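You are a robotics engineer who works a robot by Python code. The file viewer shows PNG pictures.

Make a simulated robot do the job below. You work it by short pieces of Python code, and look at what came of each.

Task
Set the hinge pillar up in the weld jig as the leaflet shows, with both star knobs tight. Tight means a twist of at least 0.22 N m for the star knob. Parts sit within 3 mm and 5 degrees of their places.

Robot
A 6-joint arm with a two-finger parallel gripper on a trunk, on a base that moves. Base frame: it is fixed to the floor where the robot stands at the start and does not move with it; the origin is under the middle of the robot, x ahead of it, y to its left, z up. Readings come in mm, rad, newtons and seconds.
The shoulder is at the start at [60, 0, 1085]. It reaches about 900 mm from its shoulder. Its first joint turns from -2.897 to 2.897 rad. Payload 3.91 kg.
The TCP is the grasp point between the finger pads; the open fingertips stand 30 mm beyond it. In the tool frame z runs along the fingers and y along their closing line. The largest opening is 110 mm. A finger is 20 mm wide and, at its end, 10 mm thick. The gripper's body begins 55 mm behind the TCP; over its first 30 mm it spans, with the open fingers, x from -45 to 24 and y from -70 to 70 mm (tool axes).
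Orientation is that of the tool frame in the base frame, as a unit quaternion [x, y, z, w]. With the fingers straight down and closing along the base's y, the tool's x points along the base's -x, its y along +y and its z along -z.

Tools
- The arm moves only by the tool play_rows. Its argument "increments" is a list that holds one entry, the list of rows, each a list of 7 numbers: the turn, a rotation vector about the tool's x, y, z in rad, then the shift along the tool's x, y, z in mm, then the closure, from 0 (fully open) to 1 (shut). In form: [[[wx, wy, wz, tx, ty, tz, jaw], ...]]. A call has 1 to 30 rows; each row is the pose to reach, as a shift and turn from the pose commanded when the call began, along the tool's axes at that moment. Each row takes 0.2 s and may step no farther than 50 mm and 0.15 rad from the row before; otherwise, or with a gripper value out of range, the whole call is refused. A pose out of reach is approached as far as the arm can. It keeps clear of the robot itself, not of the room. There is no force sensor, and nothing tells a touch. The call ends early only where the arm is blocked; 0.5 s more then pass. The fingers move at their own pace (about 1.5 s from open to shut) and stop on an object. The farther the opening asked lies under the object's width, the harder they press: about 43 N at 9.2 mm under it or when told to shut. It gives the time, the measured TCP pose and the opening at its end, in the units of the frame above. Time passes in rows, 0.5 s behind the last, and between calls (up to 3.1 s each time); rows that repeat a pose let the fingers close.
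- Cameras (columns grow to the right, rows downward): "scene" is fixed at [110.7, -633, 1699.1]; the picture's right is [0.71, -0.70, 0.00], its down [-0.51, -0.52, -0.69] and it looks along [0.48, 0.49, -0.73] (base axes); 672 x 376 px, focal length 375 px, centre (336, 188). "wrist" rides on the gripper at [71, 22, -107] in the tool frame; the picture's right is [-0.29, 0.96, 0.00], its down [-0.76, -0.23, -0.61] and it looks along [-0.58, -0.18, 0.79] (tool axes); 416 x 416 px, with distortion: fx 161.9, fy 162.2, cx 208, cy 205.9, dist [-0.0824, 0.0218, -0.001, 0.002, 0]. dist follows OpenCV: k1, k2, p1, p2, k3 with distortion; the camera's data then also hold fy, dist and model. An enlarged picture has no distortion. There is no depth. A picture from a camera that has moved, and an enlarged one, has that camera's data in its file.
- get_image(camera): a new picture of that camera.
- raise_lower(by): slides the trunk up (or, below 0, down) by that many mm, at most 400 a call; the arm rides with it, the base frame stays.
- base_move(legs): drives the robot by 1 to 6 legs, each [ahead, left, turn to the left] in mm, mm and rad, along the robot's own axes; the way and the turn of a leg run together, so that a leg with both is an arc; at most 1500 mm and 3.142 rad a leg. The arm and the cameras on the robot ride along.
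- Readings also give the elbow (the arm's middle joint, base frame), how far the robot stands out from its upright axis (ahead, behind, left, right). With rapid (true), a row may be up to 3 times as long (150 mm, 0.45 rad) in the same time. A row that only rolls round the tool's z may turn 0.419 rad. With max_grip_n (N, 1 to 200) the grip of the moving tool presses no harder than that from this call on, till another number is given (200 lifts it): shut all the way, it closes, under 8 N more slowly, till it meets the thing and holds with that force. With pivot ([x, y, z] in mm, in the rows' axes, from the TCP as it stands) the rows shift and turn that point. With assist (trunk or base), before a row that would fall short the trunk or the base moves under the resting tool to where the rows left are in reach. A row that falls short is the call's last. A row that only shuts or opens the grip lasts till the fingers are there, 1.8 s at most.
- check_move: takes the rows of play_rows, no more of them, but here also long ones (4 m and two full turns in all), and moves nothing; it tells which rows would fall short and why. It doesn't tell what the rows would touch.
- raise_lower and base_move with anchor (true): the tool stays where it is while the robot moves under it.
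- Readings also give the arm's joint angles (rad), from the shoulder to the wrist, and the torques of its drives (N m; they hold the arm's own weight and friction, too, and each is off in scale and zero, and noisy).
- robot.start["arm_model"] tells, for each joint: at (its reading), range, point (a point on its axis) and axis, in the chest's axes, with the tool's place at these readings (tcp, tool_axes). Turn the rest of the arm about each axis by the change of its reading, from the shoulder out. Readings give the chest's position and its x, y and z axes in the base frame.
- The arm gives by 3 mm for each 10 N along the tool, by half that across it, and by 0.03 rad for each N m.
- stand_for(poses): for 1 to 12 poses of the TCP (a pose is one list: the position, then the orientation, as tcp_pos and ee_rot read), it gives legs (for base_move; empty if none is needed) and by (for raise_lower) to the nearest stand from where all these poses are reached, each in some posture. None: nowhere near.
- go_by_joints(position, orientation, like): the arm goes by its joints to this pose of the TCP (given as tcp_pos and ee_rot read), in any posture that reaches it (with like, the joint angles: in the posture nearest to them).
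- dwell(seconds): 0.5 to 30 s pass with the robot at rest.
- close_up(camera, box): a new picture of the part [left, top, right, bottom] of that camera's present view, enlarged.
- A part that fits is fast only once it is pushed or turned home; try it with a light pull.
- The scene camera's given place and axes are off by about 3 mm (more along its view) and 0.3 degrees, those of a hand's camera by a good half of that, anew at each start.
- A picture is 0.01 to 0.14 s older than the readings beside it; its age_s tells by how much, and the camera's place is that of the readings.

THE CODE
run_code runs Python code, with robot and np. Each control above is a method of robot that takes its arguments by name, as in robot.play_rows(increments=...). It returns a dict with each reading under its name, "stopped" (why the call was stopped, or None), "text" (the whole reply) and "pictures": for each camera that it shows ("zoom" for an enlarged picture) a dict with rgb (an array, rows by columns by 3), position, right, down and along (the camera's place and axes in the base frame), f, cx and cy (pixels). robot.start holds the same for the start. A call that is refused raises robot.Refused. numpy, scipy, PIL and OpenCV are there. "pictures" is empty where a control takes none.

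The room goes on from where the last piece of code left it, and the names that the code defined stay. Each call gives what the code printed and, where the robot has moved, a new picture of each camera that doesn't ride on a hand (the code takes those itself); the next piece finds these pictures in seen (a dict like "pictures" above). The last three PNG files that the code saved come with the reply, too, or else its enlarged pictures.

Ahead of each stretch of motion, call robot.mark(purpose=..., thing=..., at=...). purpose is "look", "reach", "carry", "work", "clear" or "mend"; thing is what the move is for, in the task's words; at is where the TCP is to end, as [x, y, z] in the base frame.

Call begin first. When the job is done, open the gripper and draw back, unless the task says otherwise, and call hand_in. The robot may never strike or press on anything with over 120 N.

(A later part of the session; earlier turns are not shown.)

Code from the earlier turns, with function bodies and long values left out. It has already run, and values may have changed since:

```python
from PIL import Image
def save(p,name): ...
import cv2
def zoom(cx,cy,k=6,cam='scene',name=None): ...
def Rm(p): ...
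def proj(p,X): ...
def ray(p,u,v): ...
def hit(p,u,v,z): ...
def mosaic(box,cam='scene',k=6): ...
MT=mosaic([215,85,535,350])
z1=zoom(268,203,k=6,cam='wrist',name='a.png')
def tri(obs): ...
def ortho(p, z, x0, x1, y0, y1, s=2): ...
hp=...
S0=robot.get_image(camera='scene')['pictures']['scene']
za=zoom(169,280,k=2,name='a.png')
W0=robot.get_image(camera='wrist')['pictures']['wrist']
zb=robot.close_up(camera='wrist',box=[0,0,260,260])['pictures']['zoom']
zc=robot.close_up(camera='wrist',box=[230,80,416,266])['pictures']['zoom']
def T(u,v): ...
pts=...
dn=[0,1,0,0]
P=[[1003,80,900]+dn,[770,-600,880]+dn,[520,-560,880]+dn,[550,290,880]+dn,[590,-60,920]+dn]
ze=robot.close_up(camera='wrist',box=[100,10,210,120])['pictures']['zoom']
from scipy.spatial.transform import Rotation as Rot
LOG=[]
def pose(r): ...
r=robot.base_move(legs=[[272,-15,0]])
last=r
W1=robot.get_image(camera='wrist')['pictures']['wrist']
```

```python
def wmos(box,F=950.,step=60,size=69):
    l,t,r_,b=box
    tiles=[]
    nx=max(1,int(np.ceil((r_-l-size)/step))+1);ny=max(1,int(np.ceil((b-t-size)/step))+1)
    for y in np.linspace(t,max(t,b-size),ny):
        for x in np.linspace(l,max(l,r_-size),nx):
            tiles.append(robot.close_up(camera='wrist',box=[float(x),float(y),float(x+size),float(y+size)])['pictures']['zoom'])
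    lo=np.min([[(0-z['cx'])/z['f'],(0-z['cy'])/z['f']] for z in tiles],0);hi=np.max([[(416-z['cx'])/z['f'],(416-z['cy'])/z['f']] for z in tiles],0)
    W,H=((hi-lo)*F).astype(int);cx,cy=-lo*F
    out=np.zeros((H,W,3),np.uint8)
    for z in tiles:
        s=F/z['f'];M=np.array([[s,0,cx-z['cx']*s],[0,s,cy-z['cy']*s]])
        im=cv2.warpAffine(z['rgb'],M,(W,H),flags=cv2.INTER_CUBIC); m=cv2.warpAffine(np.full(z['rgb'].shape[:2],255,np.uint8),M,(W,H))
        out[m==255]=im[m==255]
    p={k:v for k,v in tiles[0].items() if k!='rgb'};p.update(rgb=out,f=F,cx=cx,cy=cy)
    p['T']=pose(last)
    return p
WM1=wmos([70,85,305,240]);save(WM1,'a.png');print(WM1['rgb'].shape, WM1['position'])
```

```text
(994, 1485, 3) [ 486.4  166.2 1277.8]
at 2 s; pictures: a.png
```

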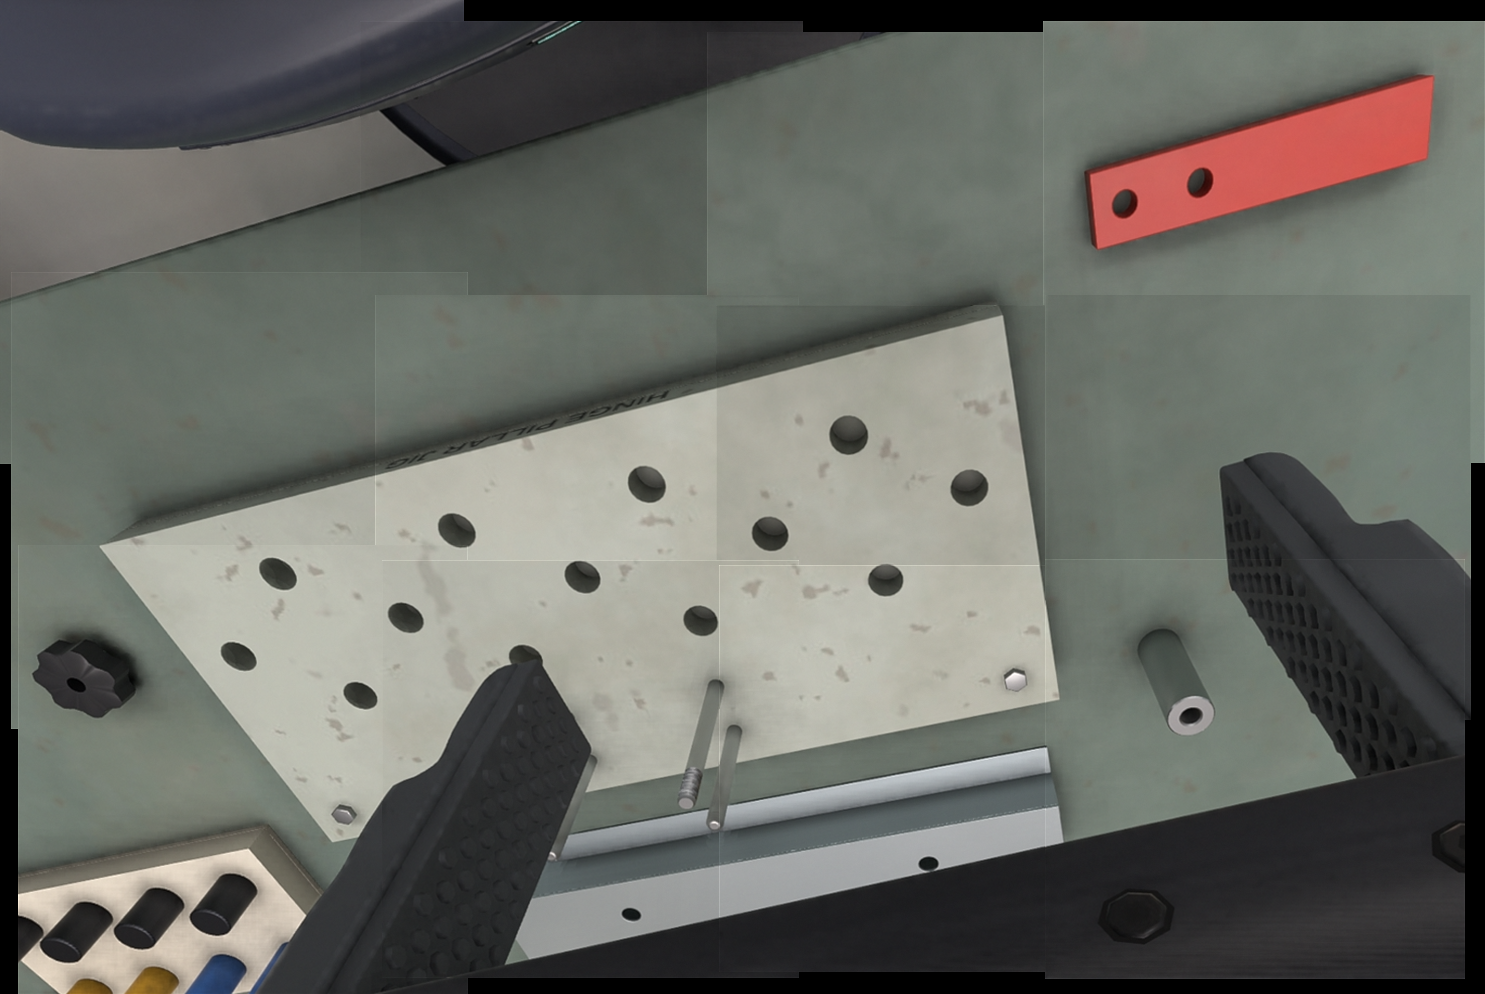

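```python
from scipy.optimize import least_squares
from scipy import ndimage as ndi
from PIL import ImageDraw
def gray(p):
    if '_g' not in p: p['_g']=ndi.gaussian_filter(np.asarray(p['rgb']).astype(np.float32),(0.6,0.6,0))
    return p['_g']
def samp(p,uv):
    g=gray(p);sh=uv.shape[:-1];uv=uv.reshape(-1,2)
    return np.stack([ndi.map_coordinates(g[...,c],[uv[:,1],uv[:,0]],order=1,mode='nearest') for c in range(3)],-1).reshape(*sh,3)
def circ(p,C,R,w=2.5,sign=0,ang=None,fixR=False,it=3):
    """fit horizontal circle at height C[2]; sign=+1: brighter outside"""
    C=np.array(C,float)
    th=np.linspace(0,2*np.pi,72,endpoint=False) if ang is None else np.radians(np.linspace(ang[0],ang[1],50))
    e=np.stack([np.cos(th),np.sin(th),0*th],1)
    for k in range(it):
        rr=R+np.arange(-w,w+1e-6,0.05)
        X=C+e[:,None,:]*rr[None,:,None]
        I=samp(p,proj(p,X.reshape(-1,3)).reshape(len(th),-1,2))
        d=ndi.gaussian_filter1d(I,3,axis=1,order=1)
        g=d.sum(-1)*sign if sign else np.linalg.norm(d,axis=-1)
        j=g.argmax(1);st=g.max(1);ok=(j>1)&(j<len(rr)-2)&(st>0.15*np.median(st))
        P=(C+e*rr[j][:,None])[ok,:2]
        f=lambda q:np.linalg.norm(P-q[:2],axis=1)-(R if fixR else q[2])
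        s=least_squares(f,[C[0],C[1],R],loss='cauchy',f_scale=0.15)
        C[:2]=s.x[:2];R=R if fixR else s.x[2];w=max(1.0,w*0.6)
    return C,R,np.median(np.abs(s.fun))
names=['M0','B0','F0','M1','B1','F1','M2','B2','F2','M3','B3','F3','M4']
hw={'M0':(969,487),'B0':(886,580),'F0':(849,434),'M1':(770,533),'B1':(700,620),'F1':(647,483),'M2':(582,576),'F2':(457,530),'M3':(405,617),'B3':(360,695),'F3':(278,573),'M4':(238,656)}
OBS=[]
for n,h in zip(names,hp):
    C,R,e=circ(MT,hit(MT,*h,883),7.8,sign=1);uv=proj(MT,C)[0];OBS.append((n,MT,uv))
    if n in hw:
        C2,R2,e2=circ(WM1,hit(WM1,*hw[n],883),7.8,sign=1);uv2=proj(WM1,C2)[0];OBS.append((n,WM1,uv2))
        print(n,C,round(R,2),round(e,2),C2,round(R2,2),round(e2,2),tri([(MT,*uv),(WM1,*uv2)]))
for n,a,b in [('sL1',(181,431.5),(1124.5,203)),('sL2',(154,407),(1200,182)),('slvL',(466.5,207.5),(1190.5,715.5)),('g1',(745,300),(928.5,863)),('g2',(967,459),(631,914)),('knob1',T(184,382),(76,684)),('stud1',(646,352),(686,803)),('guide1',(688,353),(714,825)),('b0',T(410,189),(211,918)),('rackc',T(327,225),(249,849))]:
    print(n,tri([(MT,*a),(WM1,*b)]))
```

```text
M0 [634.36 160.04 883.  ] 7.97 0.09 [641.49 157.97 883.  ] 7.96 0.05 (array([637.14, 158.81, 884.81]), array([3.46, 3.46]))
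B0 [665.34 113.31 883.  ] 7.97 0.09 [672.24 111.47 883.  ] 7.93 0.05 (array([667.9 , 112.47, 884.81]), array([3.19, 3.19]))
F0 [598.21 117.45 883.  ] 7.98 0.06 [605.31 115.7  883.  ] 7.96 0.05 (array([601.53, 116.85, 883.85]), array([3.48, 3.48]))
M1 [629.18  70.69 883.  ] 7.95 0.09 [636.13  69.26 883.  ] 7.95 0.05 (array([632.38,  70.47, 883.85]), array([3.26, 3.26]))
B1 [660.05  24.05 883.  ] 7.97 0.08 [666.9   22.77 883.  ] 7.93 0.05 (array([663.16,  24.1 , 883.83]), array([3.09, 3.09]))
F1 [592.98  28.14 883.  ] 7.96 0.05 [599.99  27.07 883.  ] 7.97 0.05 (array([596.62,  28.3 , 883.08]), array([3.31, 3.31]))
M2 [623.94 -18.48 883.  ] 7.97 0.05 [630.7 -19.5 883. ] 7.92 0.05 (array([627.39, -18.19, 883.2 ]), array([3.1, 3.1]))
F2 [587.77 -61.05 883.  ] 7.96 0.05 [594.59 -61.72 883.  ] 7.92 0.05 (array([591.54, -60.57, 882.59]), array([3.15, 3.15]))
M3 [ 618.69 -107.76  883.  ] 7.94 0.05 [ 625.34 -108.22  883.  ] 7.89 0.05 (array([ 622.42, -107.1 ,  882.53]), array([2.97, 2.97]))
B3 [ 649.64 -154.39  883.  ] 7.98 0.05 [ 656.22 -154.78  883.  ] 7.87 0.05 (array([ 653.37, -153.63,  882.49]), array([2.85, 2.85]))
F3 [ 582.53 -150.34  883.  ] 7.98 0.06 [ 589.16 -150.53  883.  ] 7.89 0.05 (array([ 586.41, -149.67,  882.09]), array([2.98, 2.98]))
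M4 [ 613.5  -196.98  883.  ] 7.98 0.06 [ 620.01 -197.14  883.  ] 7.92 0.06 (array([ 617.36, -196.25,  882.11]), array([2.86, 2.86]))
sL1 (array([554.65, 240.48, 867.55]), array([4.05, 4.05]))
sL2 (array([556.05, 268.21, 867.28]), array([4.14, 4.14]))
slvL (array([754.02, 229.09, 923.11]), array([2.53, 2.53]))
g1 (array([837.69,  86.  , 889.71]), array([2.21, 2.21]))
g2 (array([828.34, -91.13, 887.56]), array([2.17, 2.17]))
knob1 (array([ 610.61, -293.78,  872.9 ]), array([2.49, 2.49]))
stud1 (array([698.55,  16.94, 973.81]), array([2.84, 2.84]))
guide1 (array([725.71,  15.49, 957.71]), array([2.38, 2.38]))
b0 (array([ 748.91, -308.22,  903.55]), array([1.79, 1.79]))
rackc (array([ 726.74, -282.66,  875.67]), array([3.1, 3.1]))
at 2 s; pictures: none, as the robot has not moved
```

```python
R0=np.diag([-1.,1,-1])
def Tof(q):
    # q = x,y,z,yaw,tiltx,tilty
    M=np.eye(4);M[:3,:3]=Rot.from_rotvec([q[4],q[5],0]).as_matrix()@Rot.from_rotvec([0,0,q[3]]).as_matrix()@R0;M[:3,3]=q[:3];return M
def qof(M,near=0):
    z=M[:3,2];ax=np.cross([0,0,-1],z);s=np.linalg.norm(ax);t=ax*(np.arcsin(s)/s if s>1e-9 else 1)
    Y=Rot.from_rotvec(-t).as_matrix()@M[:3,:3]@R0.T;y=np.arctan2(Y[1,0],Y[0,0]);y+=2*np.pi*np.round((near-y)/2/np.pi)
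    return np.array([*M[:3,3],y,t[0],t[1]])
class St: pass
S=St();S.q=np.array([557.0,144.0,1170.4,0.0015,0.0006,0.0]);S.gap=110.
def jaw(g): return float(np.clip(1-g/110,0,1))
def rows_from(qs,gaps):
    Ti=np.linalg.inv(Tof(S.q));out=[]
    for q,g in zip(qs,gaps):
        D=Ti@Tof(q);out.append([*map(float,Rot.from_matrix(D[:3,:3]).as_rotvec()),*map(float,D[:3,3]),jaw(g)])
    return out
def W(x=None,y=None,z=None,yaw=None,gap=None,v=240,r=40,tilt=None): return dict(x=x,y=y,z=z,yaw=yaw,gap=gap,v=v,r=r,tilt=tilt)
def plan(wps,acc=700):
    K=[np.r_[S.q,S.gap]];V=[];Rr=[]
    for w in wps:
        k=K[-1].copy()
        for i,n in enumerate(['x','y','z','yaw']):
            if w[n] is not None:k[i]=w[n]
        if w['tilt'] is not None:k[4:6]=w['tilt']
        if w['gap'] is not None:k[6]=w['gap']
        K.append(k);V.append(w['v']);Rr.append(w['r'])
    def L(d): return max(np.linalg.norm(d[:3]),np.linalg.norm(d[3:6])*340,1e-6)
    n=len(K)-1;Ls=[L(K[i+1]-K[i]) for i in range(n)]
    rad=[0]+[min(Rr[i],Ls[i]*(0.5 if i else 0.95),Ls[i+1]*(0.5 if i+1<n-1 else 0.95)) for i in range(n-1)]+[0]
    pts=[K[0]];vs=[V[0]]
    for i in range(n):
        d=(K[i+1]-K[i])/Ls[i];a=K[i]+d*rad[i];b=K[i+1]-d*rad[i+1]
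        for t in np.linspace(0,1,max(3,int(L(b-a)/0.5)))[1:]: pts.append(a+(b-a)*t);vs.append(V[i])
        if i<n-1 and rad[i+1]>0:
            c=K[i+1]+(K[i+2]-K[i+1])/Ls[i+1]*rad[i+1]
            for t in np.linspace(0,1,max(4,int(rad[i+1]*4)))[1:]:
                pts.append((1-t)**2*b+2*t*(1-t)*K[i+1]+t*t*c);vs.append(min(V[i]*(1-t)+V[i+1]*t,60+3.5*rad[i+1]))
    pts=np.array(pts);vs=np.array(vs,float);ds=np.array([L(d) for d in np.diff(pts,axis=0)])
    vs[0]=vs[-1]=8
    for i in range(1,len(vs)): vs[i]=min(vs[i],np.sqrt(vs[i-1]**2+2*acc*ds[i-1]))
    for i in range(len(vs)-2,-1,-1): vs[i]=min(vs[i],np.sqrt(vs[i+1]**2+2*acc*ds[i]))
    t=np.r_[0,np.cumsum(ds/(0.5*(vs[1:]+vs[:-1])))];N=int(np.ceil(t[-1]/0.2))
    tt=np.linspace(0,t[-1],N+1)[1:]
    return np.stack([np.interp(tt,t,pts[:,j]) for j in range(7)],1)
def report(r):
    m=qof(pose(r),S.q[3]);LOG.append((S.q.copy(),m,r['joint angles'],r['joint torques'],r['finger_gap']))
    print('t',r['t'],'cmd',S.q[:3],round(S.q[3],3),'| err',m[:3]-S.q[:3],np.round((m[3:]-S.q[3:])*1000,1),'gap',r['finger_gap'],'tq',r['joint torques'],'STOP '+str(r['stopped']) if r['stopped'] else '')
def play(Q,**kw):
    global last
    for i in range(0,len(Q),30):
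        c=Q[i:i+30]
        r=robot.play_rows(increments=[rows_from(c[:,:6],c[:,6])],**kw);last=r
        S.q=c[-1,:6].copy();S.gap=c[-1,6];report(r)
        if r['stopped']: print(r['text']);raise RuntimeError('stopped')
    return r
def go(*wps,**kw): return play(plan(wps),**kw)
def check(*wps):
    Q=plan(wps);Q=Q[np.unique(np.linspace(0,len(Q)-1,min(len(Q),30)).astype(int))];t=robot.check_move(increments=[rows_from(Q[:,:6],Q[:,6])])['text'];print(len(Q),t)
YJ=-0.0585
wp=[W(751,-309,1000,YJ,gap=38,tilt=(0,0),r=45),W(z=952,v=120)]
check(*wp)
robot.mark(purpose='reach',thing='black rest pin',at=[751,-309,910])
r=go(*wp);print(r['text'])
WM2=wmos([140,110,290,235]);save(WM2,'a.png');save(robot.get_image(camera='wrist')['pictures']['wrist'],'b.png')
```

```text
14 every row is in reach
t 5.9 cmd [ 751. -309.  952.] -0.058 | err [0.2 0.  2.6] [-3.5  4.  -0.1] gap 38.5 tq [0.01, -20.5, 0.23, -5.41, -0.14, 0.01, 0.0] 
t: 5.9
tcp_pos: [751.2, -309.0, 954.6]
ee_rot: [0.031, 1.0, 0.002, 0.0]
finger_gap: 38.5
joint angles: [0.616, 0.796, 0.0, 1.328, 0.003, 1.018, -0.559]
joint torques: [0.01, -20.5, 0.23, -5.41, -0.14, 0.01, 0.0]
elbow: [528.1, -153.9, 1356.9]
joints allow a turn about the tool's z of: [3.491, -2.443]
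trunk travel left (down, up): [-525.0, 65.0]
robot x, y, heading: [277.7, -12.2, -0.003]
stands out: [533.0, 296.0, 296.0, 352.0]
chest position: [274.1, -14.6, 1085.4]
chest axes: [[1.0, -0.0015, -0.0008], [0.0015, 1.0, 0.0003], [0.0008, -0.0003, 1.0]]
at 6 s; pictures: scene, a.png, b.png
```

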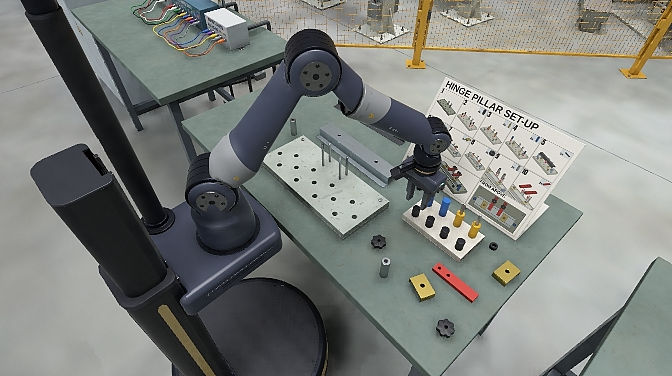

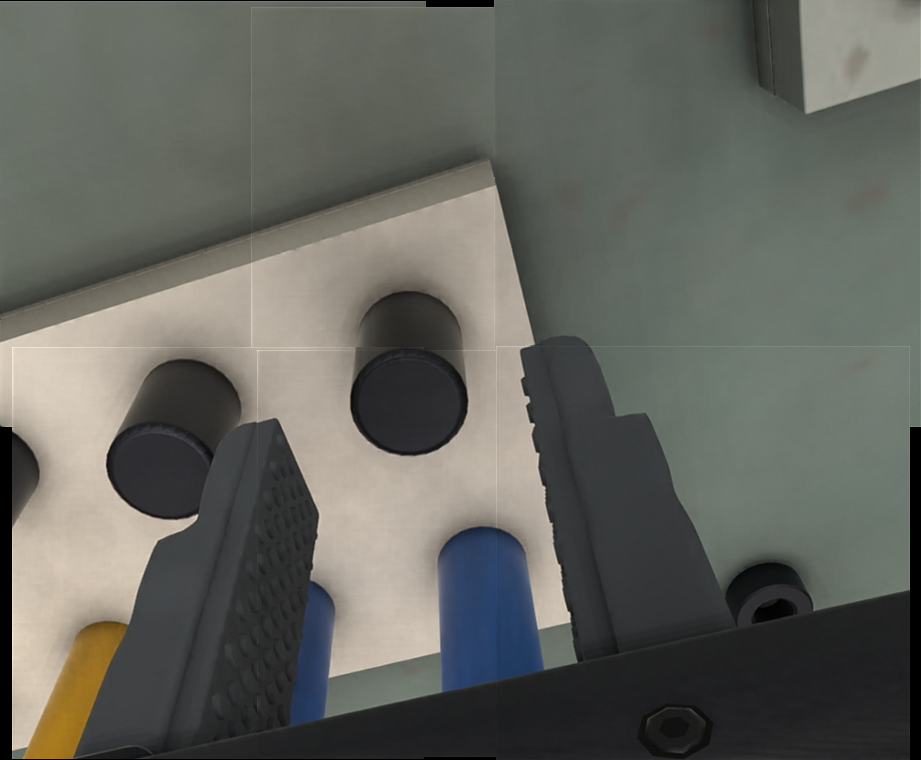

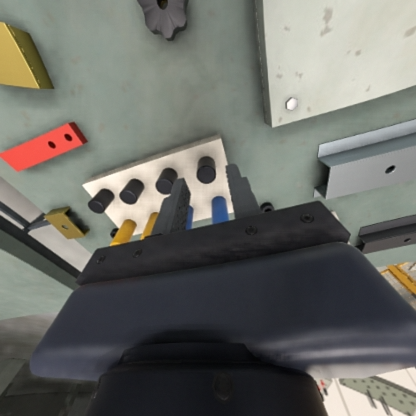

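```python
def wfull():
    p=robot.get_image(camera='wrist')['pictures']['wrist'];p['T']=pose(last);p['q']=S.q.copy();return p
def wz(X,size=69,Wf=None):
    Wf=Wf or wfull();u,v=proj(Wf,X)[0]
    l=float(np.clip(u-size/2,0,416-size));t=float(np.clip(v-size/2,0,416-size))
    z=robot.close_up(camera='wrist',box=[l,t,l+size,t+size])['pictures']['zoom'];z['T']=Wf['T'];z['q']=Wf['q'];return z
def sz(X,k=6):
    u,v=proj(S0,X)[0];w,h=672/k,376/k
    l=float(np.clip(u-w/2,0,672-w));t=float(np.clip(v-h/2,0,376-h))
    return robot.close_up(camera='scene',box=[l,t,l+w,t+h])['pictures']['zoom']
def sheet(ims,name,cols=3,s=1):
    ims=[np.asarray(i['rgb'] if isinstance(i,dict) else i) for i in ims]
    h=max(i.shape[0] for i in ims);w=max(i.shape[1] for i in ims);rows=-(-len(ims)//cols)
    o=np.zeros((h*rows,w*cols,3),np.uint8)
    for k,i in enumerate(ims): o[k//cols*h:k//cols*h+i.shape[0],k%cols*w:k%cols*w+i.shape[1]]=i
    Image.fromarray(o).resize((int(o.shape[1]*s),int(o.shape[0]*s)),Image.LANCZOS).save(name)
def crop(p,u,v,h=40,s=5):
    M=np.array([[s,0,(h-u)*s],[0,s,(h-v)*s]],float);o=cv2.warpAffine(np.asarray(p['rgb']),M,(2*h*s,2*h*s),flags=cv2.INTER_CUBIC)
    o=(255*(o/255.)**0.6).astype(np.uint8)
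    cv2.drawMarker(o,(h*s,h*s),(255,0,0),cv2.MARKER_CROSS,12,1);return o
Wf2=wfull()
Z2={n:wz(X,Wf=Wf2) for n,X in dict(sR=[659,-468,867],knob1=[611,-294,873],g2=[828,-91,888],rackr=[720,-485,875],br2=[767,-580,873],br1=[600,-440,873]).items()}
sheet(list(Z2.values()),'a.png')
sheet([crop(WM1,1220,467,25,6),crop(WM1,1231,588,25,6),crop(WM1,540,660,25,6),crop(WM1,592,751,25,6),crop(WM2,521,348,25,6),crop(WM2,274,419,25,6),crop(WM2,319,515,25,6),crop(WM2,807,113,25,6),crop(WM2,496,185,25,6),crop(WM1,333,841,25,6),crop(WM1,249,849,25,6),crop(MT,1046,699,25,6),crop(MT,1127,775,25,6),crop(MT,*T(676,492),25,6),crop(MT,*T(820,357),25,6)],'b.png',cols=5)
print(Wf2['position'],Wf2['along'],Wf2['right'])
for g,p in ((109.9,WM1),(38.5,WM2)):
    for sy in (1,-1):
        for sx in (1,-1): print(g,sx,sy,proj(p,(p['T']@[10*sx,g/2*sy,30,1])[:3]))
```

```text
[ 680.5 -284.8 1060.8] [ 0.57 -0.21 -0.79] [0.35 0.94 0.  ]
109.9 1 1 [[1215.83  460.97]]
109.9 -1 1 [[1226.38  580.53]]
109.9 1 -1 [[543.73 651.47]]
109.9 -1 -1 [[599.28 744.47]]
38.5 1 1 [[531.78 350.29]]
38.5 -1 1 [[558.67 460.29]]
38.5 1 -1 [[295.   416.47]]
38.5 -1 -1 [[337.74 517.12]]
at 6 s; pictures: a.png, b.png
```

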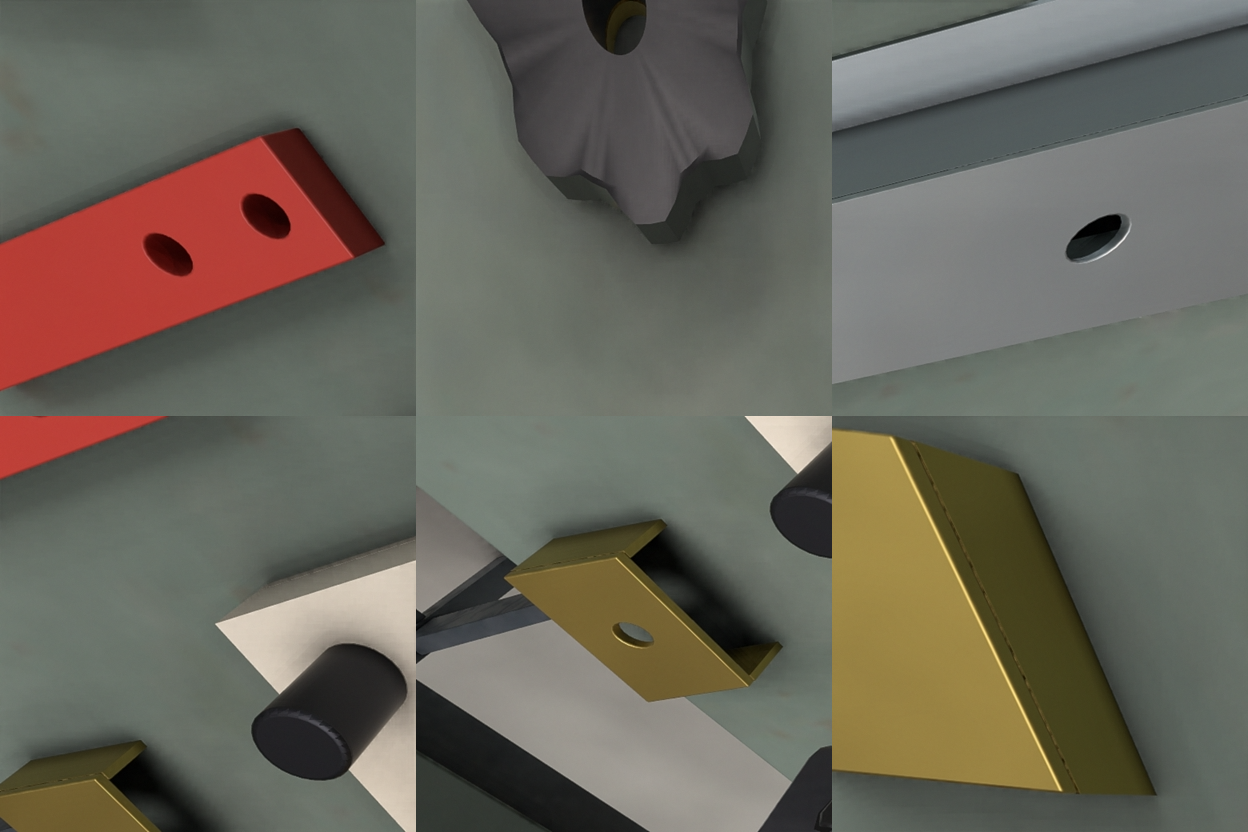

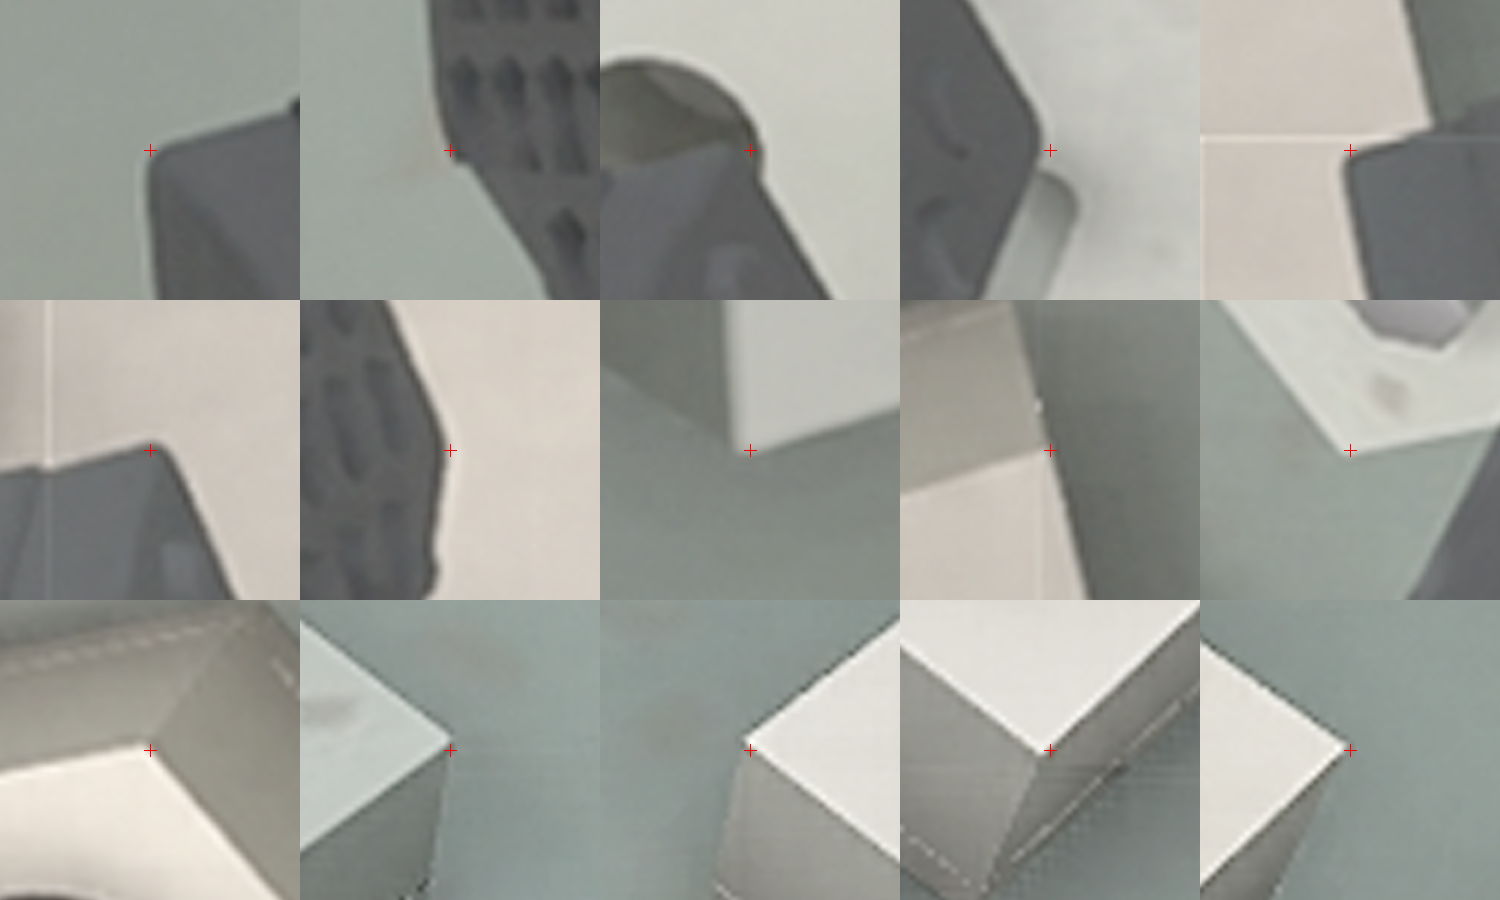

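```python
from scipy.sparse import lil_matrix
Cn=np.eye(4);Cn[:3,:3]=(R0.T@Rm(W0).T);U,_,Vt=np.linalg.svd(Cn[:3,:3]);Cn[:3,:3]=U@Vt;Cn[:3,3]=[71,22,-107]
def camT(p):
    M=np.eye(4);U,_,Vt=np.linalg.svd(Rm(p).T);M[:3,:3]=U@Vt;M[:3,3]=p['position'];return M
def dT(v):
    M=np.eye(4);M[:3,:3]=Rot.from_rotvec(v[3:6]).as_matrix();M[:3,3]=v[:3];return M
def lg(M): return np.r_[M[:3,3],Rot.from_matrix(M[:3,:3]).as_rotvec()]
inv=np.linalg.inv
VIEWS={};OB=[];FO=[];FEAT={}
def addview(k,p,T,q): VIEWS[k]=dict(Tcam=camT(p)@inv(Cn),Tm=T,Tq=Tof(q),d=np.zeros(6))
def nrm(p,uv): return np.array([(uv[0]-p['cx'])/p['f'],(uv[1]-p['cy'])/p['f']])
def addob(n,k,p,uv,s=0.5,z=None):
    OB.append((n,k,nrm(p,uv),s/p['f']))
    if n not in FEAT: FEAT[n]=hit(p,*uv,z or 880)
addview('v0',W0,pose(robot.start),np.array([283.0,160,1170.6,0,0.0006,0]))
addview('v1',WM1,WM1['T'],np.array([557.0,144.0,1170.4,0.0015,0.0006,0.0]))
addview('v2',Wf2,Wf2['T'],Wf2['q'])
for n,p,uv in OBS: addob(n,'s' if p is MT else 'v1',p,uv,0.3)
def addc(n,k,p,uv,z,R,s=0.4,**kw):
    C,R2,e=circ(p,hit(p,*uv,z),R,**kw);addob(n,k,p,proj(p,C)[0],s,z);print(n,k,C,round(R2,2),round(e,2))
addc('sL1','s',MT,(181,431.5),867,5,sign=1,w=1.5);addc('sL2','s',MT,(154,407),867,5,sign=1,w=1.5)
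addc('sL1','v1',WM1,(1124.5,203),867,5,sign=1,w=1.5);addc('sL2','v1',WM1,(1200,182),867,5,sign=1,w=1.5)
addc('sL1','v0',z1,(134,219),867,5,sign=1,w=1.5);addc('sL2','v0',z1,(185,210),867,5,sign=1,w=1.5)
addc('sR1','s',MT,T(546,548),867,5,sign=1,w=1.5);addc('sR2','s',MT,T(600,592),867,5,sign=1,w=1.5)
addc('sR1','v2',Z2['sR'],(266,216),867,5,sign=1,w=1.5);addc('sR2','v2',Z2['sR'],(168,254),867,5,sign=1,w=1.5)
addc('g2','s',MT,(967,459),889,5.5,sign=1,w=1.5);addc('g2','v1',WM1,(631,914),889,5.5,sign=1,w=1.5);addob('g2','v2',Z2['g2'],(1098-832,238),1.5)
addc('g1','s',MT,(745,300),889,5.5,sign=1,w=1.5);addc('g1','v1',WM1,(928.5,863),889,5.5,sign=1,w=1.5)
addc('br2','s',MT,T(954,568),873,6,sign=1,w=1.5);addob('br2','v2',Z2['br2'],(633-416,635-416),1.2)
addob('pc','s',MT,(1046.5,697.3),.6);addob('pc','v1',WM1,(332,842),.7);addob('pc','v2',WM2,(805,114),.7)
addob('rc','s',MT,(1126,773.5),.6);addob('rc','v1',WM1,(248.7,848),.7);addob('rc','v2',WM2,(495.5,185),.7)
addob('rc2','s',MT,T(674.5,493),.6);addob('rc2','v2',Z2['rackr'],(215.5,623-416),.7)
for n,a,b in [('slvL',(466.5,207.5),(1190.5,715.5)),('knob1',T(184,382),(76,684)),('stud1',(646,352),(686,803)),('guide1',(688,353),(714,825))]:
    addob(n,'s',MT,a,1.2);addob(n,'v1',WM1,b,1.2)
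FO=[(np.array([10,54.95,30]),nrm(WM1,(1219,466.5))),(np.array([-10,54.95,30]),nrm(WM1,(1230,589))),(np.array([10,-54.95,30]),nrm(WM1,(538,657.5))),(np.array([-10,-54.95,30]),nrm(WM1,(591.5,749))),
    (np.array([10,19.1,30]),nrm(WM2,(519.3,348.5))),(np.array([10,-19.1,30]),nrm(WM2,(276,417))),(np.array([-10,-19.1,30]),nrm(WM2,(318.7,514)))]
CAL=dict(s=np.zeros(6),m=np.zeros(6),f=np.zeros(3))
TS=camT(MT)
PLATE=names
def BA(verbose=True):
    vk=list(VIEWS);fk=list(FEAT)
    x0=np.r_[CAL['s'],CAL['m'],CAL['f'],np.concatenate([VIEWS[k]['d'] for k in vk]),np.concatenate([FEAT[k] for k in fk])]
    vi={k:15+6*i for i,k in enumerate(vk)};fi={k:15+6*len(vk)+3*i for i,k in enumerate(fk)}
    def res(x,split=False):
        Cm=Cn@dT(x[6:12]);Ci={'s':inv(TS@dT(x[:6]))};r=[x[:3]/[3,3,5],x[3:6]/0.005,x[6:9]/1.8,x[9:12]/0.003,x[12:15]/[1,1,0.7]]
        for k in vk:
            v=VIEWS[k];Tt=v['Tcam']@dT(x[vi[k]:vi[k]+6]);Ci[k]=inv(Tt@Cm)
            r+=[x[vi[k]:vi[k]+6]/SIG['cam'],lg(inv(v['Tm'])@Tt)/SIG['m'],lg(inv(v['Tq'])@Tt)/SIG['q']]
        zs=np.array([x[fi[n]+2] for n in PLATE+['pc']]);r.append((zs-zs.mean())/0.05)
        ro=[]
        for n,k,xy,s in OB:
            c=Ci[k][:3,:3]@x[fi[n]:fi[n]+3]+Ci[k][:3,3];ro.append((c[:2]/c[2]-xy)/s)
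        rf=[];Mi=inv(Cm)
        for X,xy in FO:
            X=X+[np.sign(X[0])*x[12],np.sign(X[1])*x[13],x[14]];c=Mi[:3,:3]@X+Mi[:3,3];rf.append((c[:2]/c[2]-xy)*950/1.5)
        if split: return r,ro,rf
        return np.concatenate(r+ro+rf)
    s=least_squares(res,x0,x_scale='jac',loss='soft_l1',f_scale=2.5,max_nfev=30);x=s.x
    CAL.update(s=x[:6],m=x[6:12],f=x[12:15])
    for k in vk: VIEWS[k]['d']=x[vi[k]:vi[k]+6];VIEWS[k]['T']=VIEWS[k]['Tcam']@dT(VIEWS[k]['d'])
    for k in fk: FEAT[k]=x[fi[k]:fi[k]+3]
    r,ro,rf=res(x,True)
    if verbose:
        sc=np.r_[1,1,1,1e3,1e3,1e3]
        print('scene',CAL['s']*sc,'mount',CAL['m']*sc,'fing',CAL['f'])
        for k in vk: v=VIEWS[k];t=qof(v['T']);print(k,'cam',(qof(v['Tcam'])-t)*sc,'meas',(qof(v['Tm'])-t)*sc,'cmd',(qof(v['Tq'])-t)*sc)
        print('big',[(o[0],o[1],np.round(e,1)) for o,e in zip(OB,ro) if np.abs(e).max()>2.5]);print('fing',np.round(rf,1).tolist())
SIG=dict(cam=np.r_[[.8]*3,[.002]*3],m=np.r_[[1.]*3,[.003]*3],q=np.r_[[1.2]*3,[.005]*3])
BA()
for k,v in FEAT.items(): print(k,v)
```

```text
sL1 s [551.2  242.17 867.  ] 4.6 0.1
sL2 s [552.49 269.96 867.  ] 4.61 0.06
sL1 v1 [558.68 239.07 867.  ] 4.71 0.05
sL2 v1 [560.05 266.63 867.  ] 4.73 0.05
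sL1 v0 [555.3  241.09 867.  ] 4.54 0.05
sL2 v0 [556.57 268.7  867.  ] 4.55 0.05
sR1 s [ 655.6  -455.59  867.  ] 4.66 0.05
sR2 s [ 653.99 -483.26  867.  ] 4.66 0.05
sR1 v2 [ 664.82 -457.14  867.  ] 4.57 0.0
sR2 v2 [ 663.18 -484.36  867.  ] 4.57 0.0
g2 s [823.49 -93.07 889.  ] 5.54 0.05
g2 v1 [830.03 -91.23 889.  ] 5.38 0.06
g1 s [835.02  84.7  889.  ] 5.46 0.09
g1 v1 [841.6   85.27 889.  ] 5.4 0.06
br2 s [ 764.8  -582.24  873.  ] 5.65 0.1
scene [ 2.28 -0.12 -1.26  0.03  2.33 -0.8 ] mount [ 0.37  0.39 -2.11  2.98  0.69 -1.22] fing [0.06 1.3  0.19]
v0 cam [0.04 0.96 0.13 0.85 1.16 0.24] meas [-0.36  0.06 -0.07  0.85 -0.84  2.24] cmd [-0.56 -0.64 -0.77  0.85  1.76  0.24]
v1 cam [ 0.85 -0.44  0.35 -0.57 -0.41 -0.93] meas [ 0.64 -0.36 -0.51 -0.44 -3.2   1.61] cmd [ 0.44 -0.36 -0.11  3.06  1.4  -0.39]
v2 cam [ 1.92 -1.9   0.25 -0.34 -0.73 -1.8 ] meas [ 2.88 -0.06  0.98 -0.28  0.24  0.32] cmd [ 2.68 -0.06 -1.62  3.2  -3.75  0.44]
big []
fing [[-0.5, 0.7], [-0.9, -1.8], [0.3, 0.2], [1.4, 0.7], [0.9, -0.2], [-0.7, -0.0], [-0.2, 1.8]]
M0 [639.92 159.62 880.05]
B0 [671.02 112.74 880.05]
F0 [603.51 116.85 880.05]
M1 [634.67  70.01 880.05]
B1 [665.74  23.2  880.05]
F1 [598.28  27.31 880.05]
M2 [629.35 -19.56 880.05]
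B2 [660.53 -66.41 880.05]
F2 [592.98 -62.29 880.05]
M3 [ 624.08 -109.12  880.05]
B3 [ 655.25 -155.92  880.05]
F3 [ 587.67 -151.93  880.06]
M4 [ 618.84 -198.75  880.06]
sL1 [556.06 241.38 864.44]
sL2 [557.39 269.22 864.4 ]
sR1 [ 661.3  -458.59  863.87]
sR2 [ 659.67 -486.41  863.9 ]
g2 [832.39 -92.76 883.51]
g1 [843.81  86.23 883.63]
br2 [ 770.76 -586.1   870.6 ]
pc [ 734.5  -230.34  880.05]
rc [ 728.61 -284.94  873.76]
rc2 [ 716.87 -483.75  873.59]
slvL [760.64 232.65 915.4 ]
knob1 [ 611.93 -296.63  871.31]
stud1 [702.01  15.82 970.36]
guide1 [729.47  14.48 953.92]
at 6 s; pictures: none, as the robot has not moved
```

```python
def setcam(p,M):
    gray(p);q=dict(p);q.update(position=M[:3,3],right=M[:3,0],down=M[:3,1],along=M[:3,2]);return q
def CM(): return Cn@dT(CAL['m'])
def sc_(p): return setcam(p,TS@dT(CAL['s']))
def wc_(p,T): return setcam(p,T@CM())
def arc(p,C,R,side,half=75,**kw):
    a=np.degrees(np.arctan2(*(np.array(C[:2])-p['position'][:2])[::-1]))+(0 if side=='far' else 180)
    return circ(p,C,R,ang=(a-half,a+half),**kw)
ms=sc_(MT);w2=wc_(WM2,VIEWS['v2']['T'])
zr=873.7
for n,uv in dict(b0=T(402,224),b1=T(484,286),b2=T(572,352),b3=T(663,421),u0=T(483,161),u1=T(565,220),y0=T(650,283),y1=T(741,348)).items():
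    C,R,e=arc(ms,hit(ms,*uv,zr),10.5,'near',half=85);print(n,C,round(R,2),round(e,2));FEAT_=C
print(arc(w2,hit(w2,410,335,zr),10.5,'near',half=80), arc(w2,hit(w2,187,402,zr),10.5,'near',half=80),arc(w2,hit(w2,483,560,zr),10.5,'near',half=80))
for z in (898,900,902):
    print(z,arc(w2,hit(w2,409,402,z),10.5,'far',half=85,sign=1),arc(ms,hit(ms,*T(410,190),z),10.5,'far',half=85,sign=1))
# heights on vertical lines in the scene mosaic
def height(p,xy,uv):
    d=ray(p,*uv);o=p['position'];t=((np.array(xy)-o[:2])@d[:2])/(d[:2]@d[:2]);return o[2]+t*d[2]
print('plate bottom',height(ms,hit(ms,770,896,880)[:2],(769,932)),'rack bottom',height(ms,FEAT['rc2'][:2],T(665,519)))
```

```text
b0 [ 752.09 -311.05  873.7 ] 10.82 0.05
b1 [ 749.23 -360.8   873.7 ] 10.9 0.06
b2 [ 746.32 -410.49  873.7 ] 10.88 0.05
b3 [ 743.28 -460.29  873.7 ] 10.82 0.06
u0 [ 811.53 -314.68  873.7 ] 10.8 0.05
u1 [ 808.57 -364.42  873.7 ] 10.73 0.04
y0 [ 805.65 -414.08  873.7 ] 10.84 0.06
y1 [ 802.74 -463.81  873.7 ] 10.84 0.04
(array([ 752.22, -311.32,  873.7 ]), np.float64(11.022310111460337), np.float64(0.0036847957485344196)) (array([ 749.16, -361.14,  873.7 ]), np.float64(10.930448223527625), np.float64(0.001854974870497017)) (array([ 811.68, -314.78,  873.7 ]), np.float64(10.880804832899457), np.float64(0.005273325634318482))
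898 (array([ 754.07, -311.99,  898.  ]), np.float64(11.203291970758524), np.float64(0.047877250471295874)) (array([ 755.67, -309.33,  898.  ]), np.float64(10.872291953474333), np.float64(0.050679897489201764))
900 (array([ 753.14, -311.63,  900.  ]), np.float64(11.070901686745046), np.float64(0.04836507526427347)) (array([ 754.06, -310.14,  900.  ]), np.float64(10.84345313283029), np.float64(0.05384670399593716))
902 (array([ 752.23, -311.26,  902.  ]), np.float64(10.928460423303074), np.float64(0.047877275477498316)) (array([ 752.47, -310.95,  902.  ]), np.float64(10.81185514912872), np.float64(0.05349419022512869))
plate bottom 852.4189777977186 rack bottom 853.6430806954879
at 6 s; pictures: none, as the robot has not moved
```

```python
def grip(g,n=1,**kw):
    return play(np.array([np.r_[S.q,g]]*n),**kw)
def cat(*segs):
    # chain of planned segments and in-place jaw changes: a list of waypoints or ('g',gap,rows)
    q0,g0=S.q.copy(),S.gap;out=[]
    for s in segs:
        Q=np.array([np.r_[S.q,s[1]]]*s[2]) if isinstance(s,tuple) else plan(s)
        out.append(Q);S.q=Q[-1,:6].copy();S.gap=Q[-1,6]
    S.q,S.gap=q0,g0
    return np.concatenate(out)
r=play(cat([W(754.5,-311.1,935,v=100,r=10),W(z=908,v=100)],('g',11,1)))
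Wf3=wfull();WM3=wmos([150,120,280,235]);save(WM3,'a.png');save(sz([752,-311,900]),'b.png')
```

```text
t 7.6 cmd [ 754.5 -311.1  908. ] -0.058 | err [-0.8 -2.3  0.9] [-3.5  4.  -0.1] gap 21.0 tq [0.14, -21.24, 0.33, -4.78, -0.14, 0.05, 0.05]
at 8 s; pictures: scene, a.png, b.png
```

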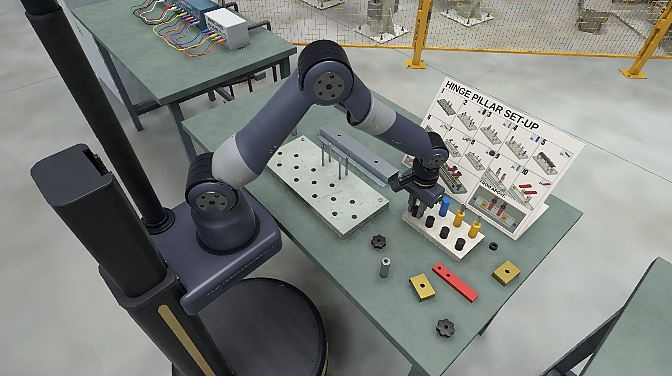

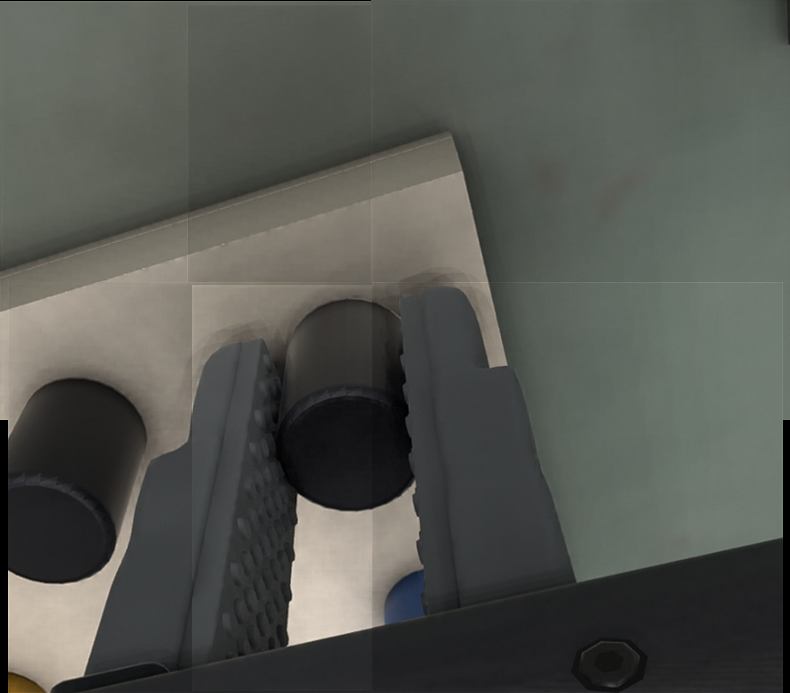

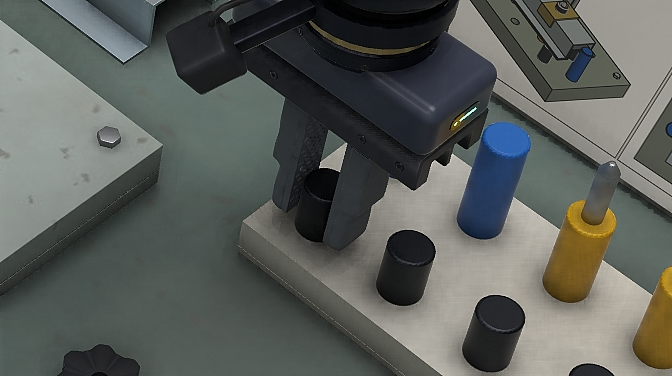

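```python
def adda(n,k,pc,p,C,R,side,s=0.7,**kw):
    C,R2,e=arc(pc,C,R,side,**kw);addob(n,k,p,proj(pc,C)[0],s,C[2]);print(n,k,C,round(R2,2),round(e,2));return C
for n,C in dict(b0=[752.1,-311.05,zr],b1=[749.2,-360.8,zr],u0=[811.5,-314.7,zr]).items():
    adda(n,'s',ms,MT,C,10.9,'near',half=85,fixR=True);adda(n,'v2',w2,WM2,C,10.9,'near',half=75,fixR=True)
addview('v3',Wf3,Wf3['T'],Wf3['q'])
w3=wc_(WM3,VIEWS['v3']['Tcam']@dT(VIEWS['v2']['d']))
adda('b1','v3',w3,WM3,hit(w3,80,430,zr),10.9,'near',half=75,fixR=True)
addob('rc','v3',WM3,(463.5,171),1)
zz=wz(FEAT['pc'],Wf=Wf3);zy=wz(FEAT['sR1'],Wf=Wf3);zx=wz(FEAT['rc2'],Wf=Wf3)
sheet([zz,zy,zx],'a.png')
zyc=wc_(zy,VIEWS['v3']['Tcam']@dT(VIEWS['v2']['d']))
for n in ('sR1','sR2'):
    C,R,e=circ(zyc,FEAT[n],4.6,sign=1,w=2.5);print(n,C,R,e);addob(n,'v3',zy,proj(zyc,C)[0],0.5)
print(proj(wc_(zz,VIEWS['v3']['Tcam']@dT(VIEWS['v2']['d'])),FEAT['pc']),proj(wc_(zx,VIEWS['v3']['Tcam']@dT(VIEWS['v2']['d'])),FEAT['rc2']))
BA()
```

```text
b0 s [ 752.18 -311.    873.7 ] 10.9 0.05
b0 v2 [ 752.08 -311.26  873.7 ] 10.9 0.04
b1 s [ 749.23 -360.8   873.7 ] 10.9 0.05
b1 v2 [ 749.14 -361.11  873.7 ] 10.9 0.0
u0 s [ 811.64 -314.61  873.7 ] 10.9 0.05
u0 v2 [ 811.7  -314.78  873.7 ] 10.9 0.01
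b1 v3 [ 748.3 -360.2  873.7] 10.9 0.01
sR1 [ 660.67 -457.4   863.87] 4.67142266140355 0.044819502895578456
sR2 [ 659.05 -485.14  863.9 ] 4.663333894329556 0.00809806314679884
[[177.45 241.44]] [[217.75 218.33]]
scene [ 2.11 -0.26 -2.51 -0.31  4.67 -1.59] mount [ 0.28 -0.25 -0.51 -0.1   1.47 -1.05] fing [-0.08  0.85  0.08]
v0 cam [ 0.16  0.97  0.24  0.78  1.28 -0.3 ] meas [-0.24  0.07  0.04  0.78 -0.72  1.7 ] cmd [-0.44 -0.63 -0.66  0.78  1.88 -0.3 ]
v1 cam [ 0.2  -0.45  0.43 -0.48 -0.85 -0.59] meas [-0.01 -0.37 -0.43 -0.35 -3.63  1.96] cmd [-0.21 -0.37 -0.03  3.15  0.97 -0.05]
v2 cam [-0.11 -1.03  0.37 -0.35 -0.45 -1.02] meas [ 0.85  0.81  1.09 -0.29  0.52  1.09] cmd [ 0.65  0.81 -1.51  3.19 -3.48  1.21]
v3 cam [-0.9  -0.21  0.2  -0.49  0.51  0.16] meas [-0.05 -0.52 -0.27 -0.27  0.94 -0.42] cmd [ 0.75  1.78 -1.17  3.21 -3.06 -0.3 ]
big []
fing [[0.2, 0.4], [-0.4, -2.2], [-0.6, 0.2], [0.6, 0.5], [-0.2, 0.0], [0.0, -0.4], [0.4, 1.2]]
at 8 s; pictures: a.png
```

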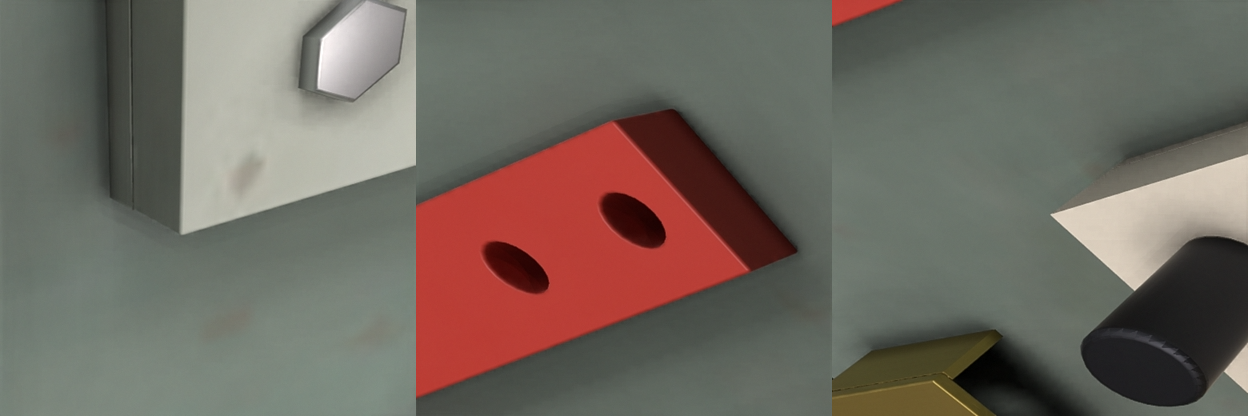

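```python
addob('pc','v3',zz,(181.5,234.5),1);addob('rc2','v3',zx,(1050.5-832,213.5),1)
SIG['cam']=np.r_[[.7]*3,[.001]*3];SIG['m']=np.r_[[.7]*3,[.002]*3]
BA();BA(False)
for k in ['M0','M2','M4','B0','F0','b0','b1','u0','rc','sR1','sL1','g1','g2','stud1','guide1','slvL','knob1','br2']: print(k,FEAT[k])
w3=wc_(WM3,VIEWS['v3']['T']);zr=FEAT['b1'][2]
Cb,R,e=arc(w3,FEAT['b0'],10.9,'near',half=50,fixR=True);print(Cb,e,inv(VIEWS['v3']['T'])@np.r_[Cb,1])
for z in (27,28,29):
    C,R,e=arc(w3,FEAT['b0']+[0,0,z],10.9,'far',half=60,fixR=True,sign=1);print(z,C,e,inv(VIEWS['v3']['T'])@np.r_[C,1])
print(np.linalg.norm(FEAT['M0']-FEAT['M4'])/4,np.linalg.norm(FEAT['B0']-FEAT['F0'])/2,np.arctan2(*(FEAT['M0']-FEAT['M4'])[:2]))
```

```text
scene [ 1.8  -0.13 -2.73 -0.19  5.   -1.48] mount [ 0.25 -0.23 -0.5  -0.01  1.65 -0.78] fing [-0.08  0.84  0.08]
v0 cam [ 0.16  1.11  0.22  0.47  0.88 -0.27] meas [-0.24  0.21  0.02  0.47 -1.12  1.73] cmd [-0.44 -0.49 -0.68  0.47  1.48 -0.27]
v1 cam [ 0.15 -0.6   0.44 -0.26 -0.42 -0.38] meas [-0.06 -0.52 -0.42 -0.13 -3.21  2.16] cmd [-0.26 -0.52 -0.02  3.37  1.39  0.15]
v2 cam [-0.1  -0.95  0.33 -0.08 -0.14 -0.56] meas [ 0.87  0.88  1.05 -0.02  0.83  1.55] cmd [ 0.67  0.88 -1.55  3.46 -3.17  1.67]
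v3 cam [-0.92 -0.14  0.08 -0.3   0.1   0.06] meas [-0.07 -0.45 -0.4  -0.08  0.53 -0.52] cmd [ 0.73  1.85 -1.3   3.4  -3.46 -0.4 ]
big []
fing [[0.2, 0.4], [-0.4, -2.3], [-0.6, 0.2], [0.6, 0.5], [-0.2, 0.0], [0.0, -0.4], [0.4, 1.2]]
M0 [642.87 159.55 877.88]
M2 [632.23 -20.01 877.89]
M4 [ 621.67 -199.6   877.88]
B0 [674.09 112.55 877.88]
F0 [606.32 116.7  877.88]
b0 [ 755.27 -312.55  872.05]
b1 [ 752.32 -362.49  872.02]
u0 [ 815.24 -316.15  871.89]
rc [ 731.87 -286.19  871.74]
sR1 [ 664.42 -460.42  861.47]
sL1 [558.84 241.51 862.05]
g1 [847.62  85.88 881.68]
g2 [835.93 -93.61 881.8 ]
stud1 [704.8   15.41 968.71]
guide1 [732.42  14.03 952.24]
slvL [764.16 232.86 913.23]
knob1 [ 614.79 -297.77  868.97]
br2 [ 774.29 -588.67  868.57]
[ 755.24 -312.91  872.05] 0.048026751598709616 [-1.49 -0.01 37.24  1.  ]
27 [ 756.23 -313.33  899.05] 0.0468595744434106 [-2.49 -0.27 10.24  1.  ]
28 [ 755.51 -313.07  900.05] 0.04842003466812894 [-1.76 -0.05  9.24  1.  ]
29 [ 754.8  -312.81  901.05] 0.048593821343629884 [-1.02  0.17  8.24  1.  ]
89.94347281621323 33.9489893431501 0.05896600255079458
at 8 s; pictures: none, as the robot has not moved
```

```python
a=-0.0032;d=S.q[:2]-[557,144];S.q[:2]=np.array([557,144])+[d[0]-a*d[1],d[1]+a*d[0]];S.q[3]+=a
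for k in ('v2','v3'):
    q=qof(VIEWS[k]['Tq']);d=q[:2]-[557,144];q[:2]=np.array([557,144])+[d[0]-a*d[1],d[1]+a*d[0]];q[3]+=a;VIEWS[k]['Tq']=Tof(q)
q=qof(VIEWS['v1']['Tq']);q[3]+=a;VIEWS['v1']['Tq']=Tof(q)
YJ=-0.059
robot.mark(purpose='carry',thing='black rest pin',at=[672.6,112.6,915])
wp=[W(z=932,v=70,r=8),W(z=985,v=200,r=45),W(655,-150,1000,YJ,r=120),W(630,30,995,r=70),W(672.4,112.6,985,r=30),W(z=937.5,v=120)]
check(*wp);r=go(*wp)
Wf4=wfull();WM4=wmos([150,110,280,225]);save(WM4,'a.png');save(sz([674,112,900]),'b.png');save(Wf4,'c.png')
```

```text
16 every row is in reach
t 12.0 cmd [672.4 112.6 937.5] -0.059 | err [ 0.8 -1.   1.4] [-3.   4.  -0.1] gap 11.3 tq [0.26, -14.26, 0.16, -4.03, -0.1, 0.04, -0.02]
at 12 s; pictures: scene, a.png, b.png, c.png
```

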